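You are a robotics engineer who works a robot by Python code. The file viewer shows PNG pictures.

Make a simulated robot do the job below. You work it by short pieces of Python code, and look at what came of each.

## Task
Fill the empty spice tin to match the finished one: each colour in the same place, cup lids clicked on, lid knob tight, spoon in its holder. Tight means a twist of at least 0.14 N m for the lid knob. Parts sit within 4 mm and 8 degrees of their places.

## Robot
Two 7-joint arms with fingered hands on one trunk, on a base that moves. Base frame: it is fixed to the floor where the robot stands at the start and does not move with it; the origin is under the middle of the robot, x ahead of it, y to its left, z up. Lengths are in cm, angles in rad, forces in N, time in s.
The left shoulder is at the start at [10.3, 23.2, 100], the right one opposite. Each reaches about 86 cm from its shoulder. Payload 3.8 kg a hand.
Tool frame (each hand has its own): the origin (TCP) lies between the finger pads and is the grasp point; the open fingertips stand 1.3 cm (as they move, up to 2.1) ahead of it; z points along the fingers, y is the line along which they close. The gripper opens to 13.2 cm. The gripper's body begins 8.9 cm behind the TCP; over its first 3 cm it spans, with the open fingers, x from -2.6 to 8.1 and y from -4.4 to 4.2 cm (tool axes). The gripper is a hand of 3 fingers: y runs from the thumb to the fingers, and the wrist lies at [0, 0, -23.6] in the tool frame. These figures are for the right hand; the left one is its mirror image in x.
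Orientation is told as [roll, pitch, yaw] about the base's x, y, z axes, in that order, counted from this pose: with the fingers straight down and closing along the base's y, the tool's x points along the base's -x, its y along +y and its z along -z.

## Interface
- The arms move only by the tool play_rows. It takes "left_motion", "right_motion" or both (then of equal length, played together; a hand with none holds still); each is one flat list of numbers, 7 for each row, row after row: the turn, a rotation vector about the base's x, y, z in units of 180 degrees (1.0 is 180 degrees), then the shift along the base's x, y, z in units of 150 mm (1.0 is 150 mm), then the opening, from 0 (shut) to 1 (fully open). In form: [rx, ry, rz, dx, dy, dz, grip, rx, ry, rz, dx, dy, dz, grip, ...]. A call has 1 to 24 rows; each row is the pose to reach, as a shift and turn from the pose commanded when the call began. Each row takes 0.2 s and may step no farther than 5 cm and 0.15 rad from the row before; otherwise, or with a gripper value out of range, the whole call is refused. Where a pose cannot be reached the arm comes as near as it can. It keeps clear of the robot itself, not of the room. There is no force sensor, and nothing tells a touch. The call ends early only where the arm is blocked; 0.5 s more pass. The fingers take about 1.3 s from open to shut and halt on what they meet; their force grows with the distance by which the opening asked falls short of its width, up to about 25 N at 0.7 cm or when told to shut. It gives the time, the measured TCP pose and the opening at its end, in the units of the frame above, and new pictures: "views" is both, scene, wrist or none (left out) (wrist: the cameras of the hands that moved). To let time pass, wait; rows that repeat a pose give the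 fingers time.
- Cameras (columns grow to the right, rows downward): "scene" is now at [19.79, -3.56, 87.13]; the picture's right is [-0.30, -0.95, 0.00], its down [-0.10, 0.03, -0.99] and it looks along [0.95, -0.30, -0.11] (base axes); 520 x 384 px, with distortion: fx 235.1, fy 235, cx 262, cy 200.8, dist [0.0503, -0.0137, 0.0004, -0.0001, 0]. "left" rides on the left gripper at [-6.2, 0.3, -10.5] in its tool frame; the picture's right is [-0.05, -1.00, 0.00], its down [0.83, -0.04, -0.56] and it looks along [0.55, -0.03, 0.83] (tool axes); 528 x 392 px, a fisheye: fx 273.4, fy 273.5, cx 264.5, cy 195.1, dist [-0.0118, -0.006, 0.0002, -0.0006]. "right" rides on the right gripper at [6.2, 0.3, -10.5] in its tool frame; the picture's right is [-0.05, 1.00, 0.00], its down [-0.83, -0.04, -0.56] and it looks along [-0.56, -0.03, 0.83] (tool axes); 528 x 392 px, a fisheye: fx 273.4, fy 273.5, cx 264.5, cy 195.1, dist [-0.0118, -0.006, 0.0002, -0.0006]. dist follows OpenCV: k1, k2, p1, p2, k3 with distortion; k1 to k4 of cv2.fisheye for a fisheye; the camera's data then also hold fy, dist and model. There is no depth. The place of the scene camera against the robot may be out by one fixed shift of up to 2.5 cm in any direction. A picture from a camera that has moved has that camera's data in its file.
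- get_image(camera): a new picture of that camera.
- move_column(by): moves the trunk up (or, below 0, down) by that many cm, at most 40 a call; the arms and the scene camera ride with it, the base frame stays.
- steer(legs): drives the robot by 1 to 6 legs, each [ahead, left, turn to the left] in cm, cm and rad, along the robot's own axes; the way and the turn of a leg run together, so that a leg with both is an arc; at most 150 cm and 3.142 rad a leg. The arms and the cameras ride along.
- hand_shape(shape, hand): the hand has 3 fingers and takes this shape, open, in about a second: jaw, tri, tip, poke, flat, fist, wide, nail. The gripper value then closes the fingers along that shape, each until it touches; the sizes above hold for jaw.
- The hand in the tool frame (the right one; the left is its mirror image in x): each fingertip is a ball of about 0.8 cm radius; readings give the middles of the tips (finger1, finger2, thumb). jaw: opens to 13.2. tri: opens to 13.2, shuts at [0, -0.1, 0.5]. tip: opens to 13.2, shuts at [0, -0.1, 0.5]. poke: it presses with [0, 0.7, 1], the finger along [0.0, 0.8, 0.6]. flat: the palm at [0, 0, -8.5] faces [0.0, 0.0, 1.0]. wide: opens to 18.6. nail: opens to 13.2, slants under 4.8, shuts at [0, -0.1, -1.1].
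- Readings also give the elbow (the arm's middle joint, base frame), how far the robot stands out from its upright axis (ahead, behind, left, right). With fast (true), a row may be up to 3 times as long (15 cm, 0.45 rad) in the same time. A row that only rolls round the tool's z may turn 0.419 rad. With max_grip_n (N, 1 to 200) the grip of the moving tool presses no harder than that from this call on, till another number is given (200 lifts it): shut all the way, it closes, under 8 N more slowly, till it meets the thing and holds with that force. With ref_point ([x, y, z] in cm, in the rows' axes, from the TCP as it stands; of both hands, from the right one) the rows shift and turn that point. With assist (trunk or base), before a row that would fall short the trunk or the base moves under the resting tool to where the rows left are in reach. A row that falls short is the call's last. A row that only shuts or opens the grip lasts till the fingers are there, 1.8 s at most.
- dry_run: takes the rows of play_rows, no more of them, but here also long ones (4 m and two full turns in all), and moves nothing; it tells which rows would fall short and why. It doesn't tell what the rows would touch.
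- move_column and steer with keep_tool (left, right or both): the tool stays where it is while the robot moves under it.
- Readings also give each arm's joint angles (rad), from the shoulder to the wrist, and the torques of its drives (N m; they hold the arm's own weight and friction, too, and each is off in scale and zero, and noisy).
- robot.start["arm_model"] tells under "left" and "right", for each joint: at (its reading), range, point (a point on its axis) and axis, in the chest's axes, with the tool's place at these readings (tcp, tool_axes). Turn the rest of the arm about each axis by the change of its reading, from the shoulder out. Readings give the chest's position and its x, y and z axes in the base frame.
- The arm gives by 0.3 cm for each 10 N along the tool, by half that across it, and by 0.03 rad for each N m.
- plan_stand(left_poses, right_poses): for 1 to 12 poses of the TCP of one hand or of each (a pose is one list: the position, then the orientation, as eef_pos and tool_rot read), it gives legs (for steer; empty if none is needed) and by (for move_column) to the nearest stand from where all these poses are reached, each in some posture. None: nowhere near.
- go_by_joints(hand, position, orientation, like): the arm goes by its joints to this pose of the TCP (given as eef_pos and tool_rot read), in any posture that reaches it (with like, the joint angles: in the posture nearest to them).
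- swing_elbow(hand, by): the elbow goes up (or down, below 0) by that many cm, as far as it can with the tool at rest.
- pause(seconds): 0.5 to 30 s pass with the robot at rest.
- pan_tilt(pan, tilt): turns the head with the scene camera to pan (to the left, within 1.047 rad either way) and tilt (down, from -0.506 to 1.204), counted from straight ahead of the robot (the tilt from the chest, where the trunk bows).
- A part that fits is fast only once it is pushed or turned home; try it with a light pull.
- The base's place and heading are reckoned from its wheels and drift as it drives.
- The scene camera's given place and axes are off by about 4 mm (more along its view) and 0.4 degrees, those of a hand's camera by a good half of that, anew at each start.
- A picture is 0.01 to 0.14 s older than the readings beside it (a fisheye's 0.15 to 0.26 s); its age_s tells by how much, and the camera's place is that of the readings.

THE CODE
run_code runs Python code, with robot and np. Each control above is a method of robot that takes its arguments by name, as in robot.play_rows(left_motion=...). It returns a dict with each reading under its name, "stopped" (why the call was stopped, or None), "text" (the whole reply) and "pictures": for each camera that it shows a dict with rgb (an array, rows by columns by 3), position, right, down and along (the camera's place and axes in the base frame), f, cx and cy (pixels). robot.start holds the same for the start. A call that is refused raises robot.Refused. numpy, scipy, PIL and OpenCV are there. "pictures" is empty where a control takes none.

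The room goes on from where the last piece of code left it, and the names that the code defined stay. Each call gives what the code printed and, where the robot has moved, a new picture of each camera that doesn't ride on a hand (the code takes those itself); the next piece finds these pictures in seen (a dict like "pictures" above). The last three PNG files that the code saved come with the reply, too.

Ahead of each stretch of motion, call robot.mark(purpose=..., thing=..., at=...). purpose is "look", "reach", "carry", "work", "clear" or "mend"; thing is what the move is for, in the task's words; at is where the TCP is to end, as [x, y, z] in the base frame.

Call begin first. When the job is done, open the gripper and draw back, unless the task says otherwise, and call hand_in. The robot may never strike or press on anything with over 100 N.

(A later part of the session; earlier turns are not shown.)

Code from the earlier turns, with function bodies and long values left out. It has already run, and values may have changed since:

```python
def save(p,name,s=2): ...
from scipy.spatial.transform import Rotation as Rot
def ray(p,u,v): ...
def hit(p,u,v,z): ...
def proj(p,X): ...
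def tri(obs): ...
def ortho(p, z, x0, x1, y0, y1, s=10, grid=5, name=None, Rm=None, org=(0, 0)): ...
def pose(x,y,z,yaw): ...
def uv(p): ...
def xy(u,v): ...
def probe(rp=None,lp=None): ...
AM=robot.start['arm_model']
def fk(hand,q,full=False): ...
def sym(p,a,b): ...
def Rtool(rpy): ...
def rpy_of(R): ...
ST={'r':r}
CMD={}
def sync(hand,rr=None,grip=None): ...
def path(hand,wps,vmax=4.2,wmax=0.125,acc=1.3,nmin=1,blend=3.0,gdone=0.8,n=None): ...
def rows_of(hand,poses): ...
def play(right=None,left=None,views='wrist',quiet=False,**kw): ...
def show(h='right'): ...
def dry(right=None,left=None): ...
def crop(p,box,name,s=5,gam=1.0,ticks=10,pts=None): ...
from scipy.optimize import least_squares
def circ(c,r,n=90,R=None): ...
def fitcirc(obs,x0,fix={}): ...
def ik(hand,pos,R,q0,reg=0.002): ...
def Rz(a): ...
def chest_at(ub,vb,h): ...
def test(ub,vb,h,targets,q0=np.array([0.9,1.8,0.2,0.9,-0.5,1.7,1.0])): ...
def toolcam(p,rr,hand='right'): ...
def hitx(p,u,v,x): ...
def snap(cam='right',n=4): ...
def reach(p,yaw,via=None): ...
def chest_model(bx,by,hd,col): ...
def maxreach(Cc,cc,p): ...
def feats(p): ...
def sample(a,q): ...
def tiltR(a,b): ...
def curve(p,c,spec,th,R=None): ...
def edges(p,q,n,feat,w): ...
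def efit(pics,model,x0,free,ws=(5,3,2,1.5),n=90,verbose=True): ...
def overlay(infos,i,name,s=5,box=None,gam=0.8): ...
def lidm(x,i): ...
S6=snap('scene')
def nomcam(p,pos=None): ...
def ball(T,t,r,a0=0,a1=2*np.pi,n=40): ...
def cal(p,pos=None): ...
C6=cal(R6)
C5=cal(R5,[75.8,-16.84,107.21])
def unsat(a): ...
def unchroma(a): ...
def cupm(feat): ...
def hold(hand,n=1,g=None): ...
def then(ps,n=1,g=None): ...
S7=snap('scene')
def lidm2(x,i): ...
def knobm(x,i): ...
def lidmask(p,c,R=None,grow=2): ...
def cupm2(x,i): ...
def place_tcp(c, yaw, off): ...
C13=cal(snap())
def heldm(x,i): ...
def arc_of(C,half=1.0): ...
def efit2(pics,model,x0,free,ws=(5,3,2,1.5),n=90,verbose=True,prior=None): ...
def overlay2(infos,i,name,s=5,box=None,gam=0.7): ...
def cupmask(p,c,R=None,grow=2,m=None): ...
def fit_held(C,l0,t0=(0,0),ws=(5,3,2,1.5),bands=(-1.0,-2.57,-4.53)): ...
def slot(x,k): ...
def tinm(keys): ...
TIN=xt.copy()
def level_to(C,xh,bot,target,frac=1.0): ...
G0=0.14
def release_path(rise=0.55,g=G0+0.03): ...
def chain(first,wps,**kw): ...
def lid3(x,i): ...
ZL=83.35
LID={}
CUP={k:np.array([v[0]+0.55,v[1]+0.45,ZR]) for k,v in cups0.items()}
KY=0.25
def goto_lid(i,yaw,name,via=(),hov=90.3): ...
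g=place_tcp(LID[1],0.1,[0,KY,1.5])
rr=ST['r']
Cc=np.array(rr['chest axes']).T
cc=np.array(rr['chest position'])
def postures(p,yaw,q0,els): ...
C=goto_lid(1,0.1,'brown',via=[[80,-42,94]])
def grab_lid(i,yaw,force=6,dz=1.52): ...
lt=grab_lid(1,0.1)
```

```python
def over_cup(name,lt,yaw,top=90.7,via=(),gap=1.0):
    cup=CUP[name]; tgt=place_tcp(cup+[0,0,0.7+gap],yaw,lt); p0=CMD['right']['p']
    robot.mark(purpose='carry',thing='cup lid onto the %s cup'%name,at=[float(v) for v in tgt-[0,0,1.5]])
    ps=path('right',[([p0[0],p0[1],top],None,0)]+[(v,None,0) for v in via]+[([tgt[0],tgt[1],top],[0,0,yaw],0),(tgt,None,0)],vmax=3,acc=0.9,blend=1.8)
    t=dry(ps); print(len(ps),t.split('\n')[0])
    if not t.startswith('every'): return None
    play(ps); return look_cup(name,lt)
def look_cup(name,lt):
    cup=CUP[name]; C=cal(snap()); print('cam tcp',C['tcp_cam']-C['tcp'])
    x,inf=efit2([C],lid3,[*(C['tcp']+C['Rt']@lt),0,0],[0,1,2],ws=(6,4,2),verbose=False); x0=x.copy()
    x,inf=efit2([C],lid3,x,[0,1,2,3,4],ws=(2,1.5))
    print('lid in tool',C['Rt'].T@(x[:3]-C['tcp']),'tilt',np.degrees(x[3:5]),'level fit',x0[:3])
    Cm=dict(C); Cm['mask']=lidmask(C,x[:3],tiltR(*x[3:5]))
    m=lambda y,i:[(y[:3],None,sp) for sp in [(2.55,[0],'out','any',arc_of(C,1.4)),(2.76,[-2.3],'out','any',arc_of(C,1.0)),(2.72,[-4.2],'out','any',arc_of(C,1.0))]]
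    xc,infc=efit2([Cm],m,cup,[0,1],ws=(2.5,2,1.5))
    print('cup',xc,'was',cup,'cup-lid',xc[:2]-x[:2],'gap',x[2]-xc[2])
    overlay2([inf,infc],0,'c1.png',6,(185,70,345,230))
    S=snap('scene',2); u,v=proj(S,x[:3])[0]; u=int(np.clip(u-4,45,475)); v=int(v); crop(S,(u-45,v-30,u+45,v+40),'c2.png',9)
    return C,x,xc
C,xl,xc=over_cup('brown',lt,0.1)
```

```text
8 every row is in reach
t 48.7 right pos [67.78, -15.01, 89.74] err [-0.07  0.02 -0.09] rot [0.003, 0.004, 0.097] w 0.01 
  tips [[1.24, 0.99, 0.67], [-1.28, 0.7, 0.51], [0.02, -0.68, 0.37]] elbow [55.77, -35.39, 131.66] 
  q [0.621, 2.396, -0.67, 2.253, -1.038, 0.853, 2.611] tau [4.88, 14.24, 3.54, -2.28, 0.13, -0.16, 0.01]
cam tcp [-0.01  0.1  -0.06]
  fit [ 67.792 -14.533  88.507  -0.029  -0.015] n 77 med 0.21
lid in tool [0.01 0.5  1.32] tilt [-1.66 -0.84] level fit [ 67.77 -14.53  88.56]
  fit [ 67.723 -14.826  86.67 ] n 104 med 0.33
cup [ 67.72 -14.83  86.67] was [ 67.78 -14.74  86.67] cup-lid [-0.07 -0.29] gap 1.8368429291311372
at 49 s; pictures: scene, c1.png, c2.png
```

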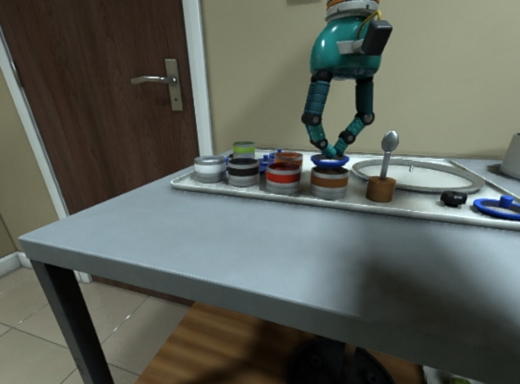

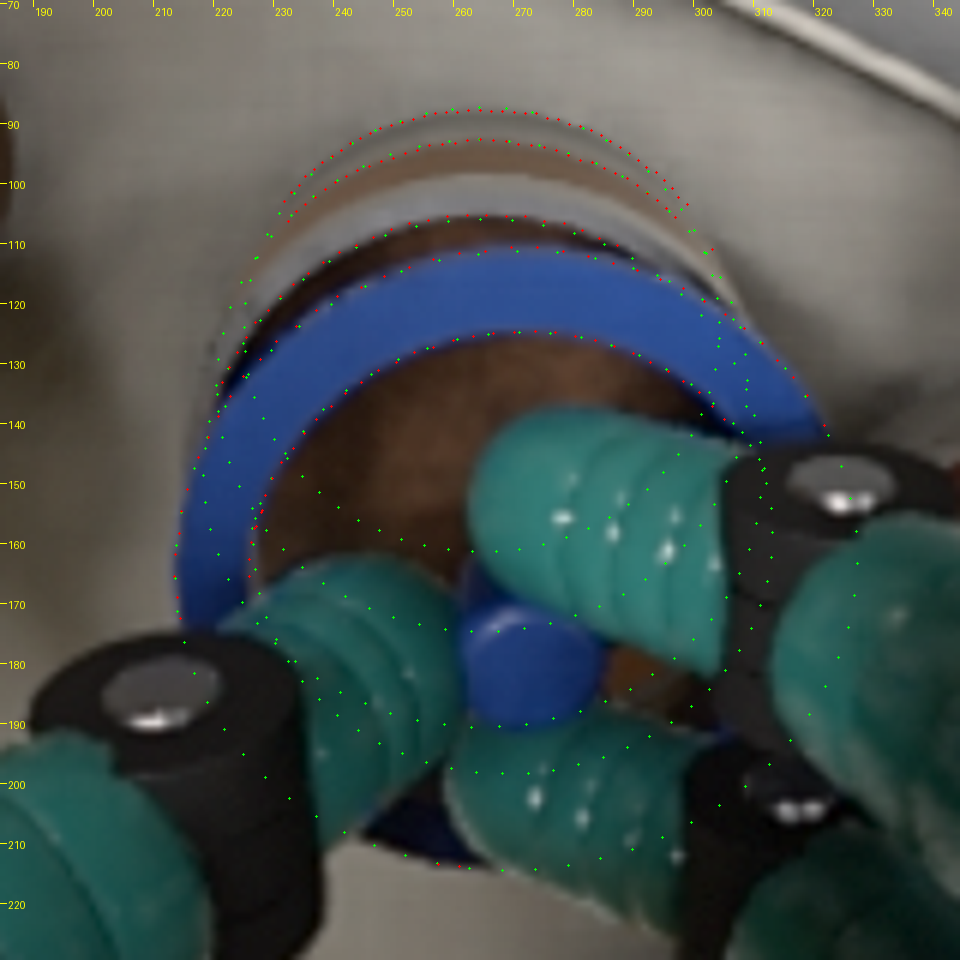

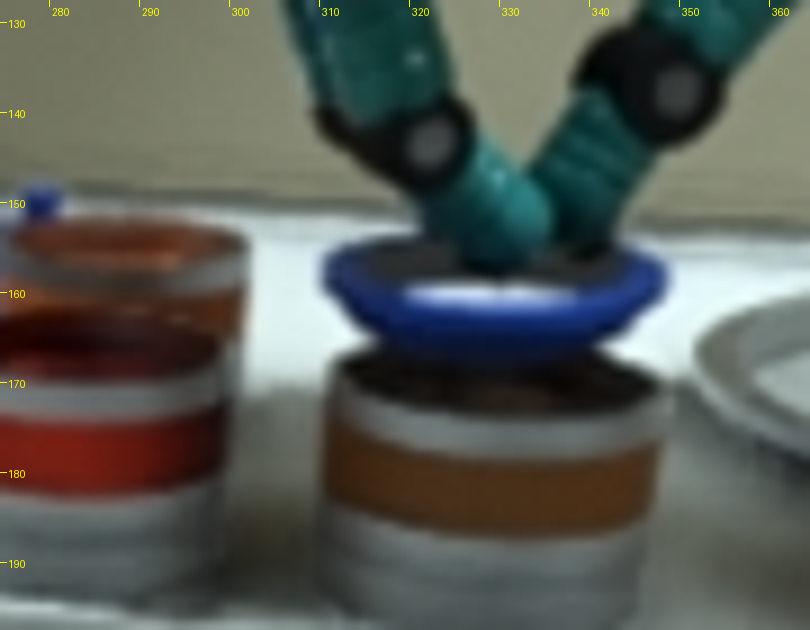

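```python
def press(name,C,xl,xc,extra=0.65,wprior=0.25):
    c=(1-wprior)*xc[:2]+wprior*CUP[name][:2]
    plug=xl[:3]+tiltR(*xl[3:5])@[0,0,-0.4]
    p0=CMD['right']['p']+np.r_[c-plug[:2],0]; R_=CMD['right']['R']; D=xl[2]-86.95+extra
    robot.mark(purpose='work',thing='press the cup lid onto the %s cup'%name,at=[float(v) for v in p0-[0,0,D]])
    tau0=np.array(ST['r']['right_joint torques']); q=ST['r']['right_joint angles']
    rr=play([(p0-[0,0,f*D],R_,0) for f in (0.14,0.32,0.48,0.63,0.77,0.9,1.0)])
    C=cal(snap(n=3)); print('cam tcp',C['tcp_cam']-C['tcp'],'dtau',np.array(rr['right_joint torques'])-tau0)
    xh,infh,top,bot=fit_held(C,C['Rt'].T@(np.r_[c,86.5]-C['tcp']),(0,0))
    overlay2([infh],0,'c1.png',6,(185,70,345,230))
    S=snap('scene',2); u,v=proj(S,np.r_[c,87])[0]; u=int(np.clip(u-4,45,475)); v=int(v); crop(S,(u-45,v-35,u+45,v+35),'c2.png',9)
    return top
top=press('brown',C,xl,xc)
```

```text
t 50.2 right pos [67.69, -15.16, 88.13] err [-0.1   0.13  0.51] rot [0.005, 0.003, 0.095] w 0.01 
  tips [[1.23, 0.86, 0.46], [-1.28, 0.7, 0.51], [0.02, -0.68, 0.37]] elbow [56.54, -35.19, 131.25] 
  q [0.576, 2.368, -0.668, 2.257, -1.089, 0.813, 2.641] tau [1.02, 7.53, 1.51, -0.59, 0.01, -0.64, 0.11]
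cam tcp [-0.19  0.2   0.57] dtau [-3.86 -6.71 -2.03  1.69 -0.12 -0.48  0.1 ]
  fit [ 67.709 -14.808  86.379  -0.003   0.008] n 162 med 0.18
held: top in tool [0.03 0.48 1.24] bottom in tool [0.05 0.46 5.49] tilt deg [-0.15  0.44]
at 50 s; pictures: scene, c1.png, c2.png
```

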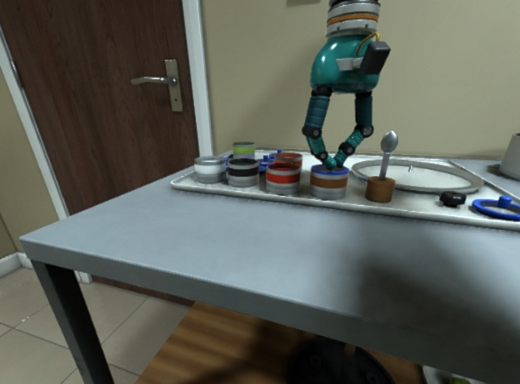

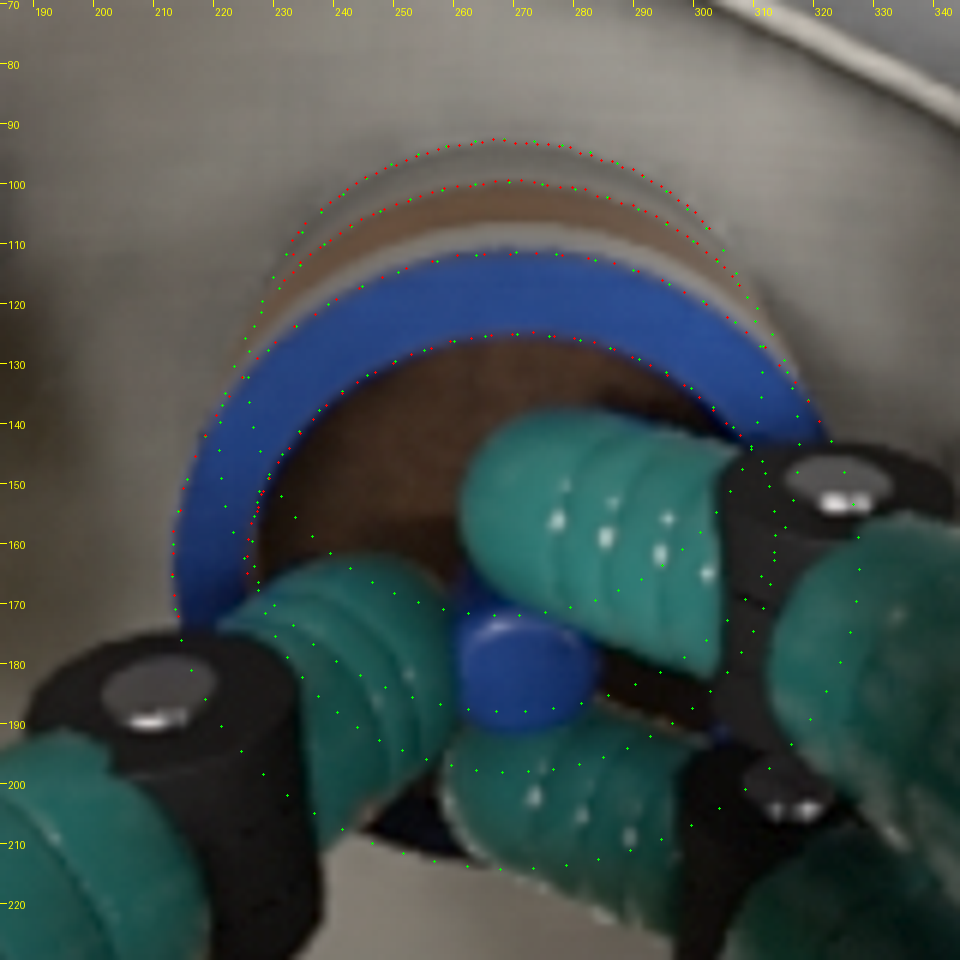

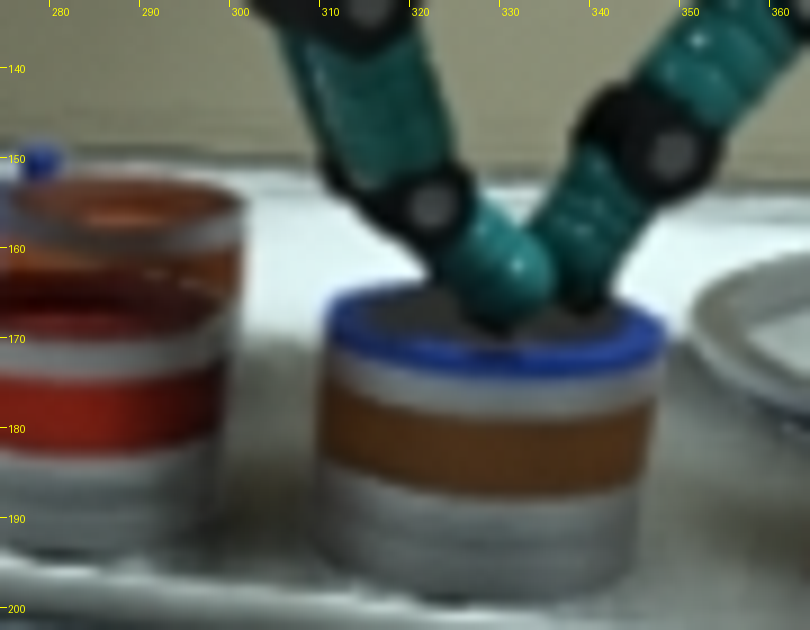

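```python
YAW=dict(brown=-0.49,red=-0.63,green=0.41,white=-1.54,orange=0.55,black=-1.68)
def pull(name,top):
    s=slot(TIN,name); robot.mark(purpose='carry',thing='%s cup to its place in the tin'%name,at=[float(s[0]),float(s[1]),88.3])
    p0=CMD['right']['p']; R_=CMD['right']['R']
    play([(p0+[0,0,dz],R_,0) for dz in (0.5,1.2,2.0,2.6)])
    C=cal(snap(n=2)); xh,infh,top,bot=fit_held(C,top,(0,0))
    overlay2([infh],0,'c1.png',5,(185,70,345,230))
    S=snap('scene',2); u,v=proj(S,xh[:3])[0]; u=int(np.clip(u-4,45,475)); v=int(v); crop(S,(u-45,v-25,u+45,v+45),'c2.png',9)
    return top,bot
top,bot=pull('brown',top)
def carry_path(name,bot,via,zb=91.0):
    s=slot(TIN,name); h=place_tcp([s[0],s[1],zb],YAW[name],bot)
    return path('right',[(v,None if y is None else [0,0,y],0) for v,y in via]+[(h,[0,0,YAW[name]],0)],vmax=3.8,acc=0.9,blend=5)
ps=carry_path('brown',bot,[([69,-15,94],None),([81,-24,96.5],None),([83,-45,96.8],-0.3)])
print(len(ps),dry(ps))
```

```text
t 51.4 right pos [67.66, -15.24, 90.21] err [-0.13  0.05 -0.01] rot [0.005, 0.004, 0.097] w 0.01 
  tips [[1.15, 1.02, 0.63], [-1.28, 0.7, 0.51], [0.02, -0.68, 0.37]] elbow [55.34, -35.37, 132.19] 
  q [0.634, 2.416, -0.682, 2.257, -1.016, 0.853, 2.59] tau [4.28, 13.62, 3.96, -2.39, 0.02, -0.05, 0.04]
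  fit [ 67.715 -14.774  88.93   -0.027  -0.014] n 165 med 0.20
held: top in tool [0.02 0.52 1.29] bottom in tool [-0.04  0.39  5.54] tilt deg [-1.56 -0.82]
20 every row is in reach
right fingertips at the last pose, as now bent (base frame): [[77.4, -64.2, 95.9], [79.4, -65.6, 96.0], [77.7, -66.3, 96.1]]
at 51 s; pictures: scene, c1.png, c2.png
```

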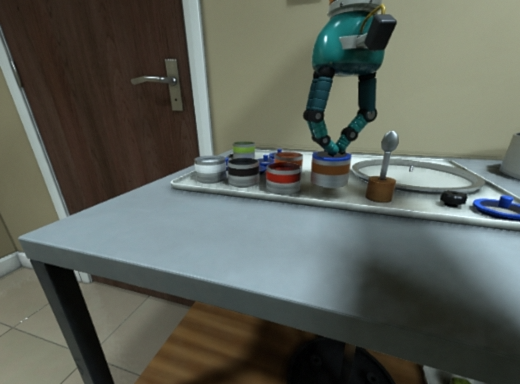

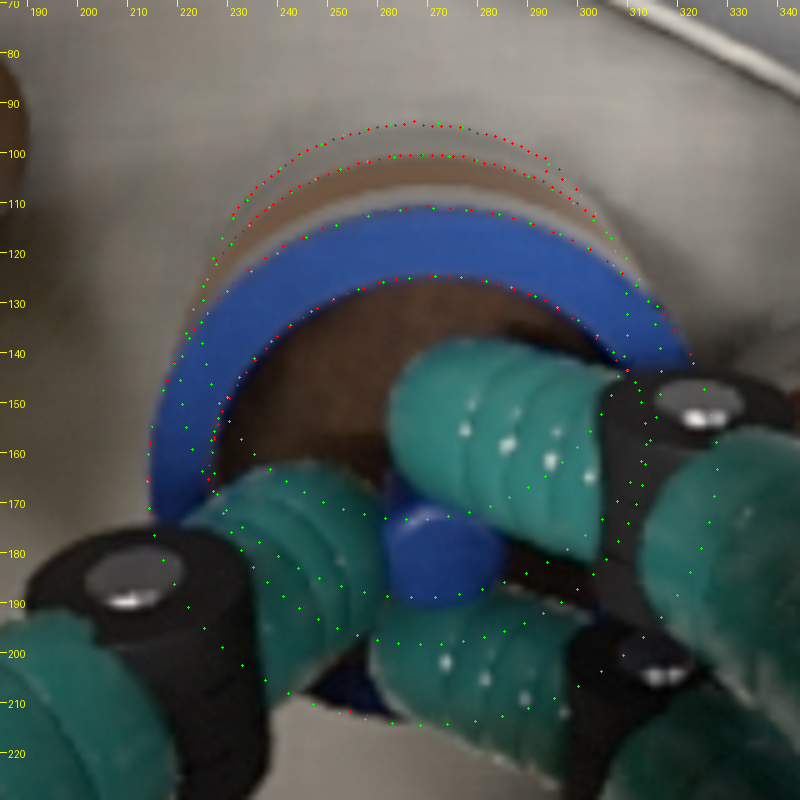

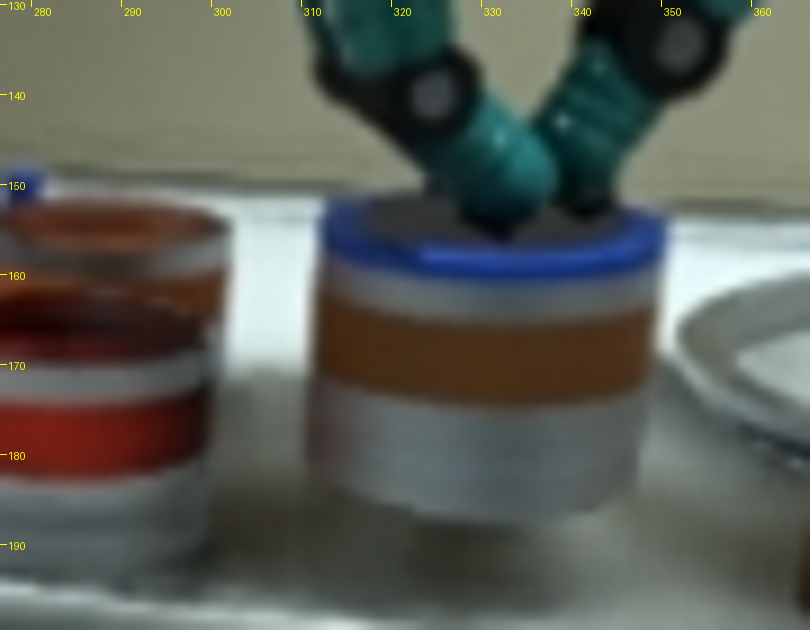

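```python
for C_,pts in [(C13,[(60,238),(140,238),(420,217),(500,206)]),(C6,[(160,281),(250,309),(340,324)]),(C5,[(210,243),(300,272),(335,280)])]:
    print([uv(hit(C_,u,v,82.45)) for u,v in pts])
print('brown slot',uv(slot(TIN,'brown')),'orange',uv(slot(TIN,'orange')),'lid6',uv(LID[6]))
S=snap('scene',2); crop(S,(270,0,420,150),'c1.png',6); print(proj(S,np.array([CMD['right']['p']+[0,0,dz] for dz in (0,10,15,20,23.6)])))
crop(S6,(270,0,420,150),'c2.png',6); print(proj(S6,np.array([[83.2,-18.6,90.5+dz] for dz in (0,10,15,20,23.6)])))
crop(S7,(270,0,420,150),'c3.png',6); print(proj(S7,np.array([[83.2,-18.5,84.7+dz] for dz in (0,10,15,20,23.6)])))
```

```text
[array([ 60.35, -66.34]), array([ 60.37, -50.26]), array([ 60.09, -13.17]), array([60.08,  3.16])]
[array([60.19,  8.27]), array([60.58, 19.59]), array([60.1 , 32.75])]
[array([60.55, 14.07]), array([60.76, 32.77]), array([60.33, 41.17])]
brown slot [ 51.18 -33.37] orange [ 49.15 -27.3 ] lid6 [46.9  23.87]
[[330.54 146.79]
 [339.85  69.54]
 [345.7   22.08]
 [352.47 -32.99]
 [357.84 -77.85]]
[[322.65 132.07]
 [328.33  77.58]
 [331.67  46.14]
 [335.39  11.3 ]
 [338.32 -16.14]]
[[319.45 159.63]
 [324.45 110.53]
 [327.37  82.48]
 [330.64  51.57]
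 [333.21  27.29]]
at 51 s; pictures: c1.png, c2.png, c3.png
```

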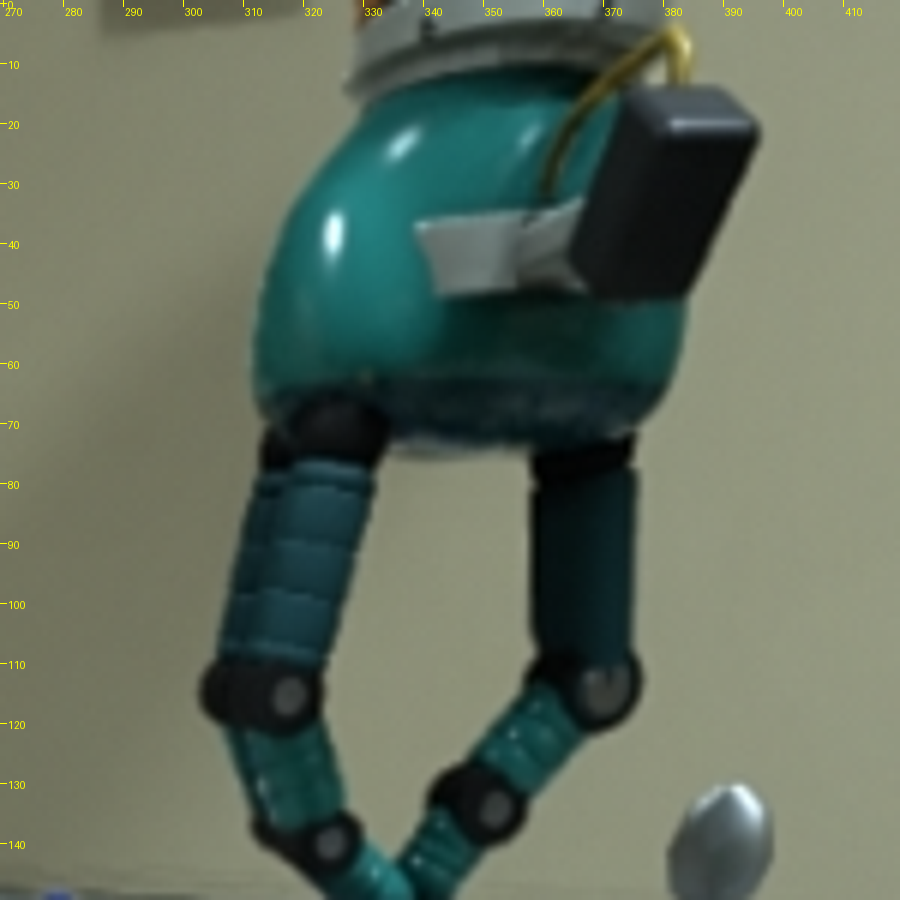

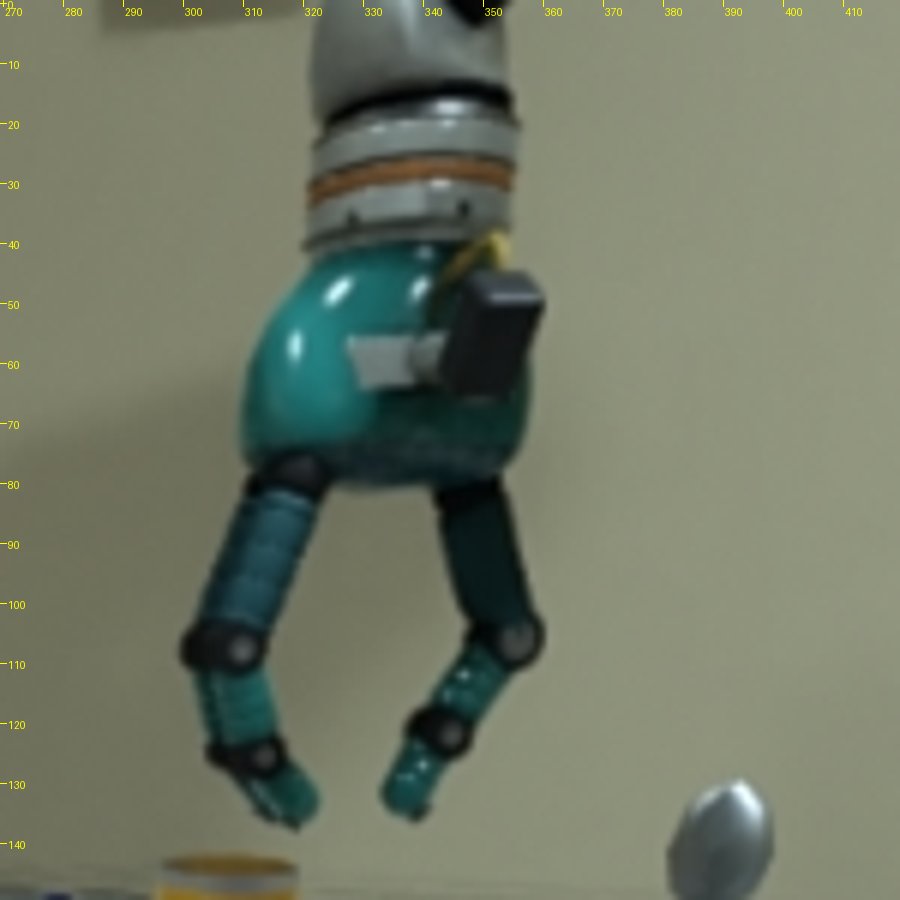

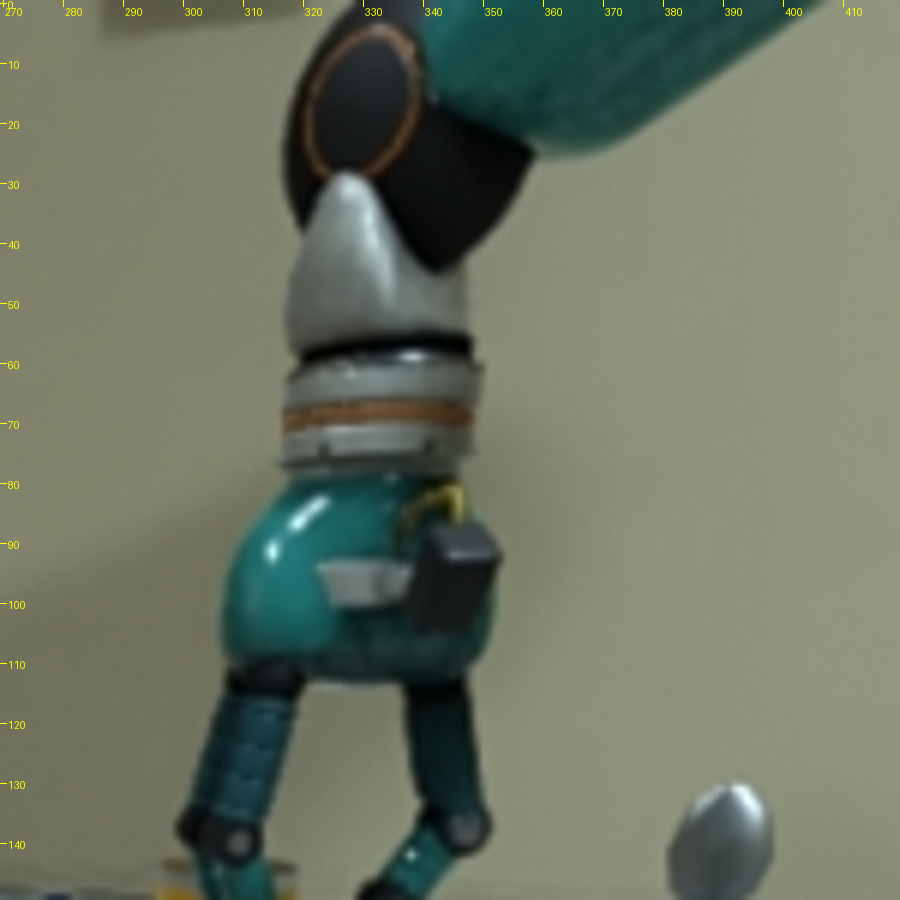

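```python
PLACED={'yellow':np.array([72.95,-61.91,87.12])}
def look_tin(name,top,show_=True):
    C=cal(snap(n=3)); print('cam tcp',C['tcp_cam']-C['tcp'])
    m=None
    xh=None
    if top is not None:
        xh,infh,top,bot=fit_held(C,top,(0,0)); m=cupmask(C,xh[:3],tiltR(*xh[3:5]))
    else: bot=None; infh=None
    Cm=dict(C); mheld=m
    for k,c in PLACED.items(): m=cupmask(C,c,None,2,m)
    Cm['mask']=m
    keys=[k for k in ['red','green','white','brown','orange','black'] if k not in PLACED]
    xt,inft=efit2([Cm],tinm(keys),TIN,[0,1],ws=(6,4,2),verbose=False)
    xt,inft=efit2([Cm],tinm(keys),xt,[0,1,2,5] if len(keys)>1 else [0,1,2],ws=(2,1.5))
    print('tin shift',xt[:3]-TIN[:3],'ring z',xt[5].round(2))
    if bot is not None: print('seat - cup bottom',slot(xt,name)-(C['tcp']+C['Rt']@bot))
    if show_: overlay2([inft]+([infh] if infh else []),0,'c1.png',2,(0,0,528,330))
    return C,xt,xh,top,bot
play(ps)
C,xt,xh,top,bot=look_tin('brown',top)
```

```text
t 56.2 right pos [77.99, -65.55, 96.56] err [-0.1   0.11  0.02] rot [-0.002, -0.002, -0.492] w 0.01 
  tips [[1.15, 1.02, 0.63], [-1.28, 0.7, 0.51], [0.01, -0.6, 0.37]] elbow [58.01, -43.97, 116.68] 
  q [2.094, 2.19, -2.58, 0.248, -0.716, 1.614, 1.299] tau [-4.56, -5.44, 0.65, -3.44, 0.12, -0.14, 0.13]
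cam tcp [-0.25  0.   -0.1 ]
  fit [ 78.337 -65.167  95.241  -0.043   0.008] n 165 med 0.30
held: top in tool [0.01 0.55 1.3 ] bottom in tool [-0.05  0.38  5.54] tilt deg [-2.46  0.47]
  fit [ 72.915 -61.831  89.677   9.805   2.578  83.636   3.012] n 317 med 0.20
tin shift [ 0.01  0.09 -0.02] ring z 83.64
seat - cup bottom [ 0.02  0.1  -7.36]
at 56 s; pictures: scene, c1.png
```

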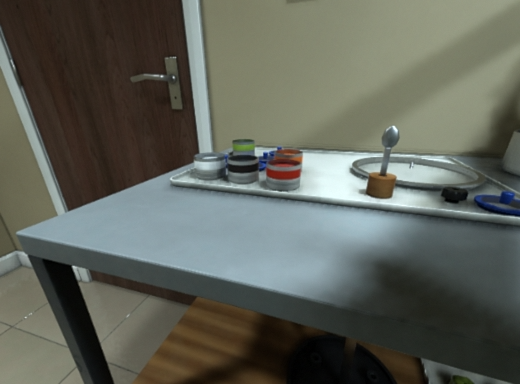

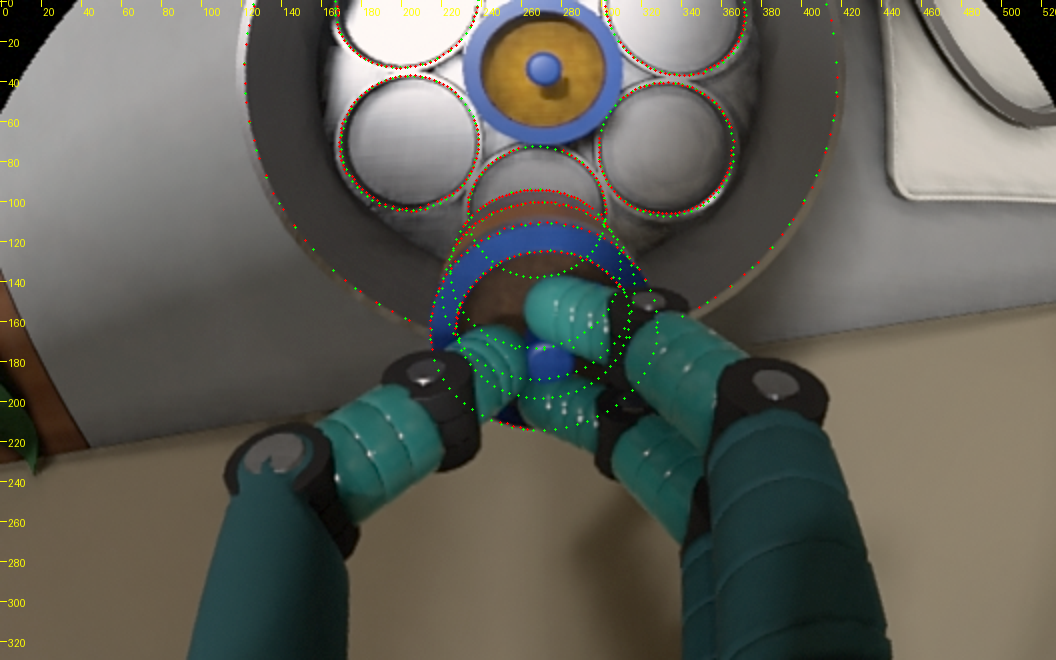

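```python
def lower_to_ring(name,C,xt,xh,top,bot,frac=0.8):
    s=slot(xt,name); p1,R1_=level_to(C,xh,bot,[s[0],s[1],84.45],frac)
    ps=path('right',[(p1,R1_,0)],vmax=2.2,acc=0.7); t=dry(ps); print(t.split('\n')[0])
    if not t.startswith('every'): return None
    play(ps); return look_tin(name,top)
print(ST['r']['chest position'])
C,xt,xh,top,bot=lower_to_ring('brown',C,xt,xh,top,bot)
```

```text
[16.65, -7.44, 110.11]
right hand would fall short: row 6 (row 6: the arm is stretched; short by 0.6 cm and 0.0 rad; another posture of the arm reaches the last pose; with assist the robot looks for a place from which the rows are in reach)
Traceback (most recent call last):
  File "code48", line 8, in <module>
    C,xt,xh,top,bot=lower_to_ring('brown',C,xt,xh,top,bot)
    ^^^^^^^^^^^^^^^
TypeError: cannot unpack non-iterable NoneType object
at 56 s; pictures: scene
```

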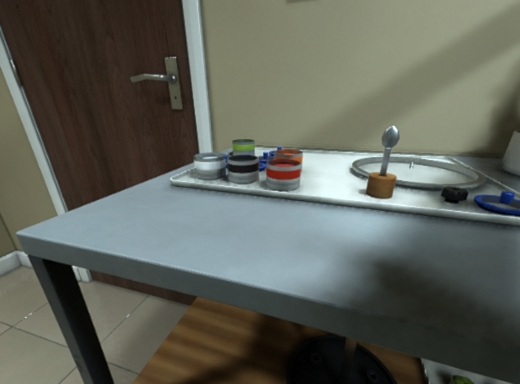

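```python
s=slot(xt,'brown')
for fr in (0,0.3):
  for zb in (84.45,82.6):
    p1,R1_=level_to(C,xh,bot,[s[0],s[1],zb],fr)
    print(fr,zb,dry(path('right',[(p1,R1_,0)],vmax=2.2,acc=0.7)).split('\n')[0])
rr=ST['r']; Cc=np.array(rr['chest axes']).T; cc=np.array(rr['chest position'])
a,A,pts=fk('right',rr['right_joint angles'],True); pts=(Cc@pts.T).T+cc; print(pts,np.linalg.norm(pts[5]-pts[1]))
postures(p1,-0.49,[2.0,2.2,-2.5,0.4,-0.7,1.5,1.3],[118,116,114,112,110])
```

```text
0 84.45 every row is in reach
0 82.6 every row is in reach
0.3 84.45 every row is in reach
0.3 82.6 every row is in reach
[[ 30.88 -17.6  109.3 ]
 [ 37.22 -19.49 111.27]
 [ 42.87 -27.03 113.49]
 [ 57.92 -43.82 116.53]
 [ 63.4  -51.72 119.19]
 [ 78.03 -65.68 120.11]
 [ 78.02 -65.71 114.6 ]] 62.26390989641478
   118 [ 1.92  2.11 -3.13  0.56  0.    1.29  1.21] el [ 58.37 -43.32 117.17] err 0.28 LIMIT
   116 [ 2.12  2.12 -3.29  0.48 -0.03  1.33  1.22] el [ 58.35 -43.55 115.99] err 0.00 LIMIT
   114 [ 3.56  2.08 -5.9   0.47  1.2   1.46  1.02] el [ 60.67 -41.42 114.  ] err 0.00 LIMIT
   112 [ 3.64  2.18 -6.42  0.48  1.66  1.57  1.  ] el [ 60.89 -41.16 112.  ] err 0.00 LIMIT
   110 [ 3.51  2.29 -6.8   0.46  2.16  1.69  1.05] el [ 60.28 -41.66 110.  ] err 0.00 LIMIT
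at 56 s; pictures: scene
```

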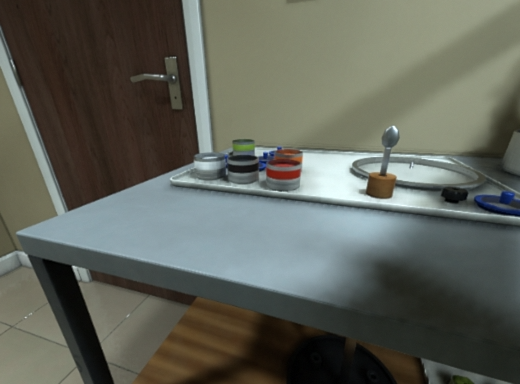

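```python
C,xt,xh,top,bot=lower_to_ring('brown',C,xt,xh,top,bot,0.1)
```

```text
every row is in reach
t 58.0 right pos [78.1, -65.46, 89.88] err [-0.01  0.12 -0.11] rot [0.003, 0.004, -0.493] w 0.01 
  tips [[1.15, 1.02, 0.63], [-1.28, 0.7, 0.51], [0.01, -0.6, 0.37]] elbow [55.76, -45.42, 115.09] 
  q [2.3, 2.311, -2.47, 0.436, -1.058, 1.484, 1.417] tau [-4.04, -11.19, 1.82, -2.97, 0.05, -0.12, 0.03]
cam tcp [-0.11 -0.04 -0.14]
  fit [ 78.347 -65.09   88.535  -0.016   0.091] n 129 med 0.24
held: top in tool [0.01 0.53 1.46] bottom in tool [0.3  0.27 5.69] tilt deg [-0.9   5.21]
  fit [ 72.896 -61.799  89.69    9.805   2.578  83.841   3.012] n 153 med 0.11
tin shift [-0.    0.12 -0.01] ring z 83.84
seat - cup bottom [ 0.35 -0.06 -0.46]
at 58 s; pictures: scene, c1.png
```

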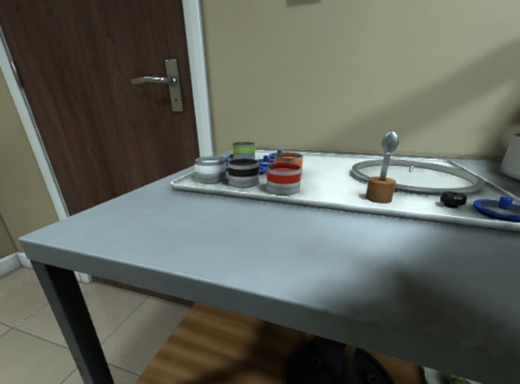

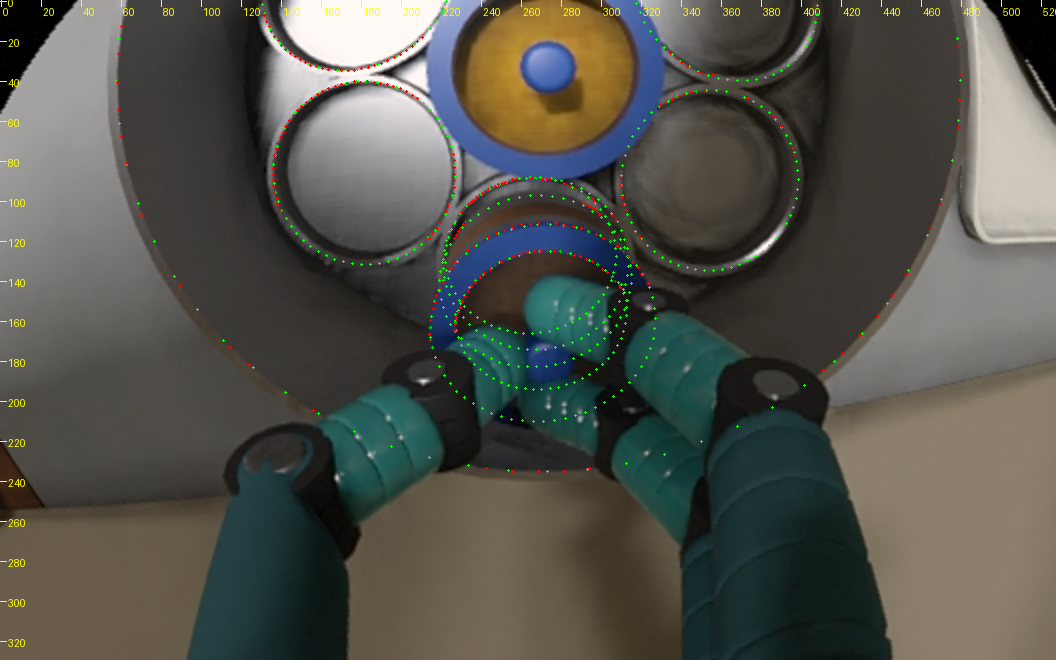

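```python
def lid_only(C,top,tilt):
    x,inf=efit2([C],lid3,[*(C['tcp']+C['Rt']@top),*tilt],[0,1],ws=(4,2,1.5),verbose=False); return C['Rt'].T@(x[:3]-C['tcp'])
def set_down(name,C,xt,bot,push=0.12):
    s=slot(xt,name); b=C['tcp']+C['Rt']@bot; d=s-b; print('correction',d[:2],'bottom z',b[2].round(2))
    if np.linalg.norm(d[:2])>0.45: print('too far'); return
    p0=CMD['right']['p']+np.r_[d[:2],0]; R_=CMD['right']['R']; D=b[2]-(82.82-push)
    ps=[(p0-[0,0,f*D],R_,0) for f in (0.18,0.45,0.7,0.9,1.0)]
    t=dry(ps); print(t.split('\n')[0])
    if not t.startswith('every'): return
    rr=play(ps); return rr['right_eef_pos'][2]-CMD['right']['p'][2]
topb=np.array([0.01,0.55,1.3]); bot=np.array([-0.05,0.38,5.54])
print(lid_only(C,topb,(-0.04,0.008)))
e=set_down('brown',C,xt,bot)
C=cal(snap(n=3)); print(C['tcp_cam']-C['tcp'],lid_only(C,topb,(-0.02,0.0))); crop(C,(150,20,390,260),'c1.png',4,0.6)
```

```text
[0.01 0.55 1.3 ]
correction [-0.01  0.01] bottom z 84.45
every row is in reach
t 59.4 right pos [78.06, -65.61, 88.44] err [-0.04 -0.04  0.2 ] rot [0.007, 0.002, -0.496] w 0.01 
  tips [[1.15, 0.86, 0.61], [-1.28, 0.7, 0.51], [0.01, -0.6, 0.37]] elbow [55.62, -45.99, 113.18] 
  q [2.445, 2.353, -2.361, 0.415, -1.3, 1.51, 1.429] tau [-3.99, -13.25, 1.75, -0.66, 0.34, 0.33, 0.02]
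[-0.13  0.02  0.21] [-0.02  0.54  1.3 ]
at 59 s; pictures: scene, c1.png
```

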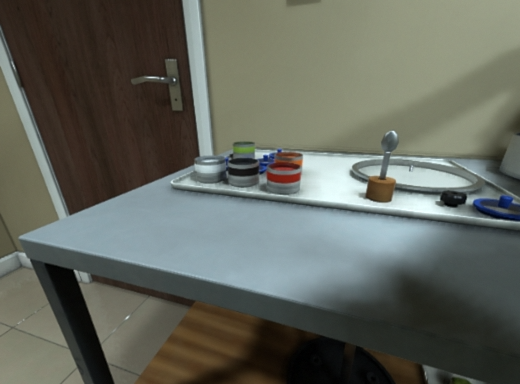

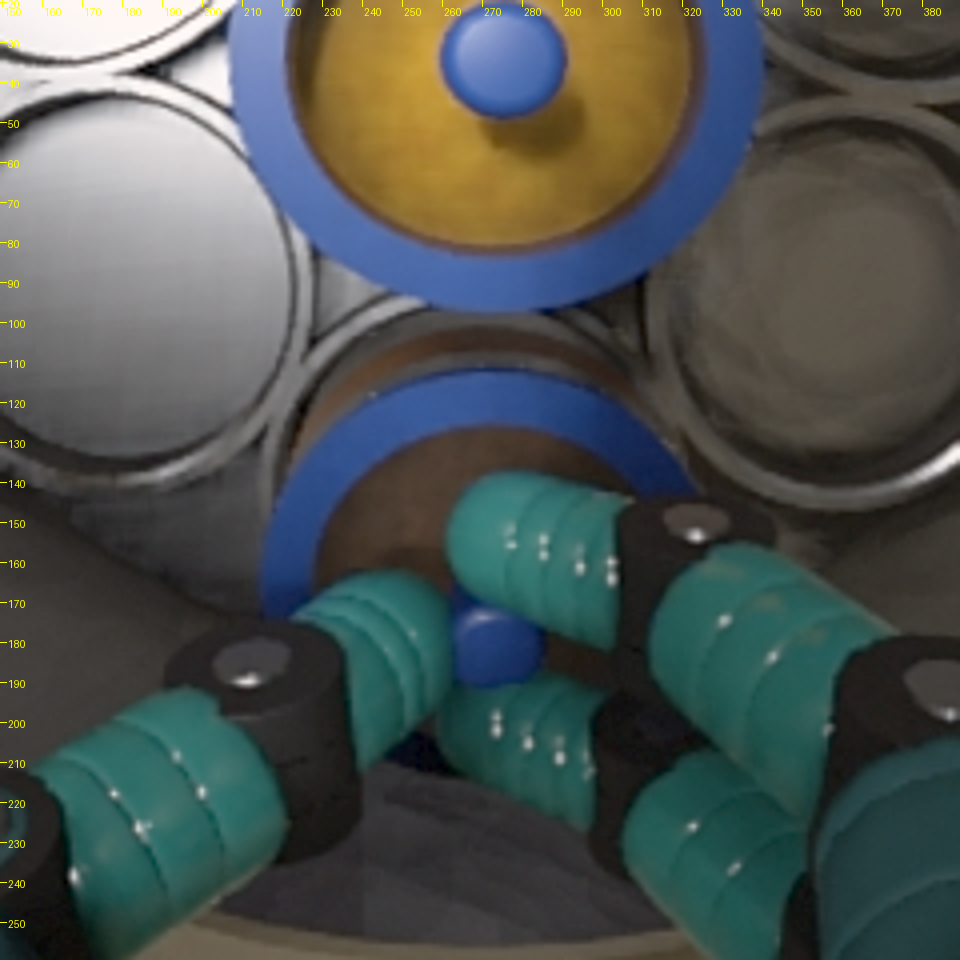

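```python
def let_go(name,zup=92.6,inward=0.0):
    p0=CMD['right']['p']; d=TIN[:2]-p0[:2]; d=d/np.linalg.norm(d)*inward
    end=[p0[0]+d[0],p0[1]+d[1],zup]; robot.mark(purpose='clear',thing='%s cup'%name,at=[float(v) for v in end])
    ps=chain(release_path(0.4),[(end,None,G0+0.03)],vmax=3,acc=1.6); t=dry(ps); print(t.split('\n')[0])
    if not t.startswith('every'): return
    play(ps); PLACED[name]=np.r_[slot(TIN,name)[:2],87.12]
    C,xt,_,_,_=look_tin(name,None,False); I=[]
    for k in PLACED:
        xl,infl=efit2([C],lid3,[*(PLACED[k]+np.r_[xt[:2]-TIN[:2],0]),0,0],[0,1,2],ws=(5,3,2,1.5),verbose=False)
        if infl['n']>50: print('  ',k,'off seat',xl[:2]-slot(xt,k)[:2],'below rim %.2f'%(xt[2]-xl[2]),'n',infl['n']); I.append(infl)
    overlay2(I,0,'c1.png',2,(0,0,528,330))
let_go('brown')
g=place_tcp(LID[5],0.1,[0,KY,1.5])
for via in [[],[[82,-45,93.5]]]:
    ps=path('right',[(v,None,None) for v in via]+[([g[0],g[1],90.3],[0,0,0.1],G0)],vmax=4.5,acc=1.3,blend=5)
    print(via,len(ps),dry(ps).split('\n')[0])
```

```text
every row is in reach
t 61.3 right pos [77.95, -65.66, 92.65] err [-0.15 -0.09  0.05] rot [-0.002, -0.001, -0.491] w 2.34 
  tips [[1.24, 2.06, 0.54], [-1.18, 1.91, 0.54], [-0.05, -2.09, 0.42]] elbow [55.5, -46.04, 115.22] 
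  q [2.276, 2.325, -2.232, 0.435, -1.258, 1.566, 1.435] tau [-4.36, -10.67, 1.97, -1.49, 0.04, -0.01, 0.01]
cam tcp [ 0.   -0.04 -0.1 ]
  fit [ 72.938 -61.812  89.867   9.805   2.578  83.641   3.012] n 250 med 0.38
tin shift [0.04 0.11 0.17] ring z 83.64
   yellow off seat [0.05 0.  ] below rim 2.55 n 144
   brown off seat [0.04 0.02] below rim 2.59 n 124
[] 17 every row is in reach
[[82, -45, 93.5]] 17 every row is in reach
at 61 s; pictures: scene, c1.png
```

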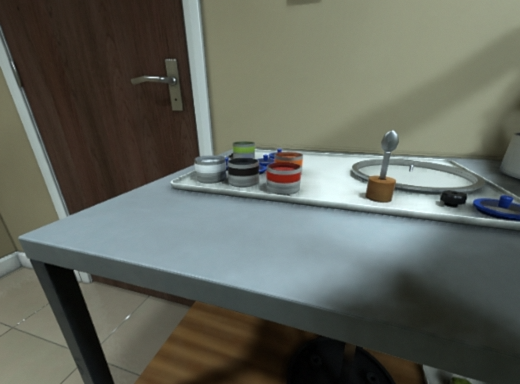

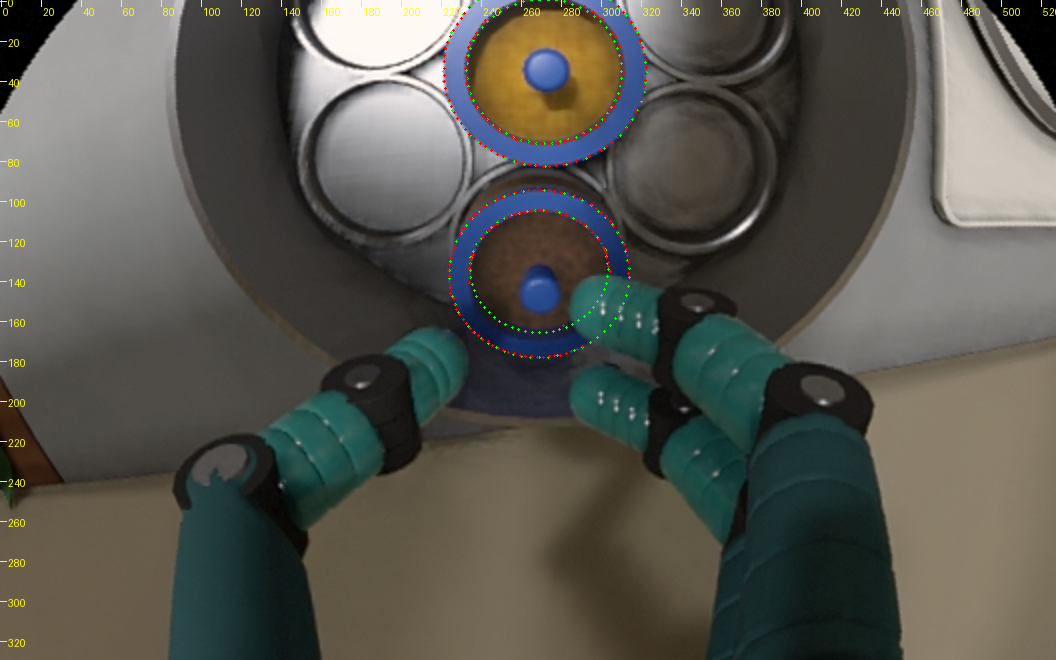

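```python
TIN[:2]=[72.91,-61.85]
C=goto_lid(5,0.1,'orange',via=[[82,-45,94]])
```

```text
17 every row is in reach
t 65.0 right pos [87.92, -6.2, 90.1] err [ 0.05  0.17 -0.2 ] rot [0.004, 0.008, 0.094] w 1.7 
  tips [[1.18, 1.66, 0.64], [-1.13, 1.74, 0.62], [-0.04, -1.92, 0.56]] elbow [67.55, -27.15, 119.46] 
  q [2.046, 1.62, -1.869, 1.319, -1.206, 1.346, 2.365] tau [11.59, 3.04, 6.61, -1.42, -0.09, -0.16, 0.14]
cam tcp [ 0.02  0.23 -0.16]
  fit [87.638 -6.148 83.511  0.     0.   ] n 139 med 0.13
lid [87.64 -6.15 83.51] was [87.84 -6.12 83.35]
at 65 s; pictures: scene, c1.png
```

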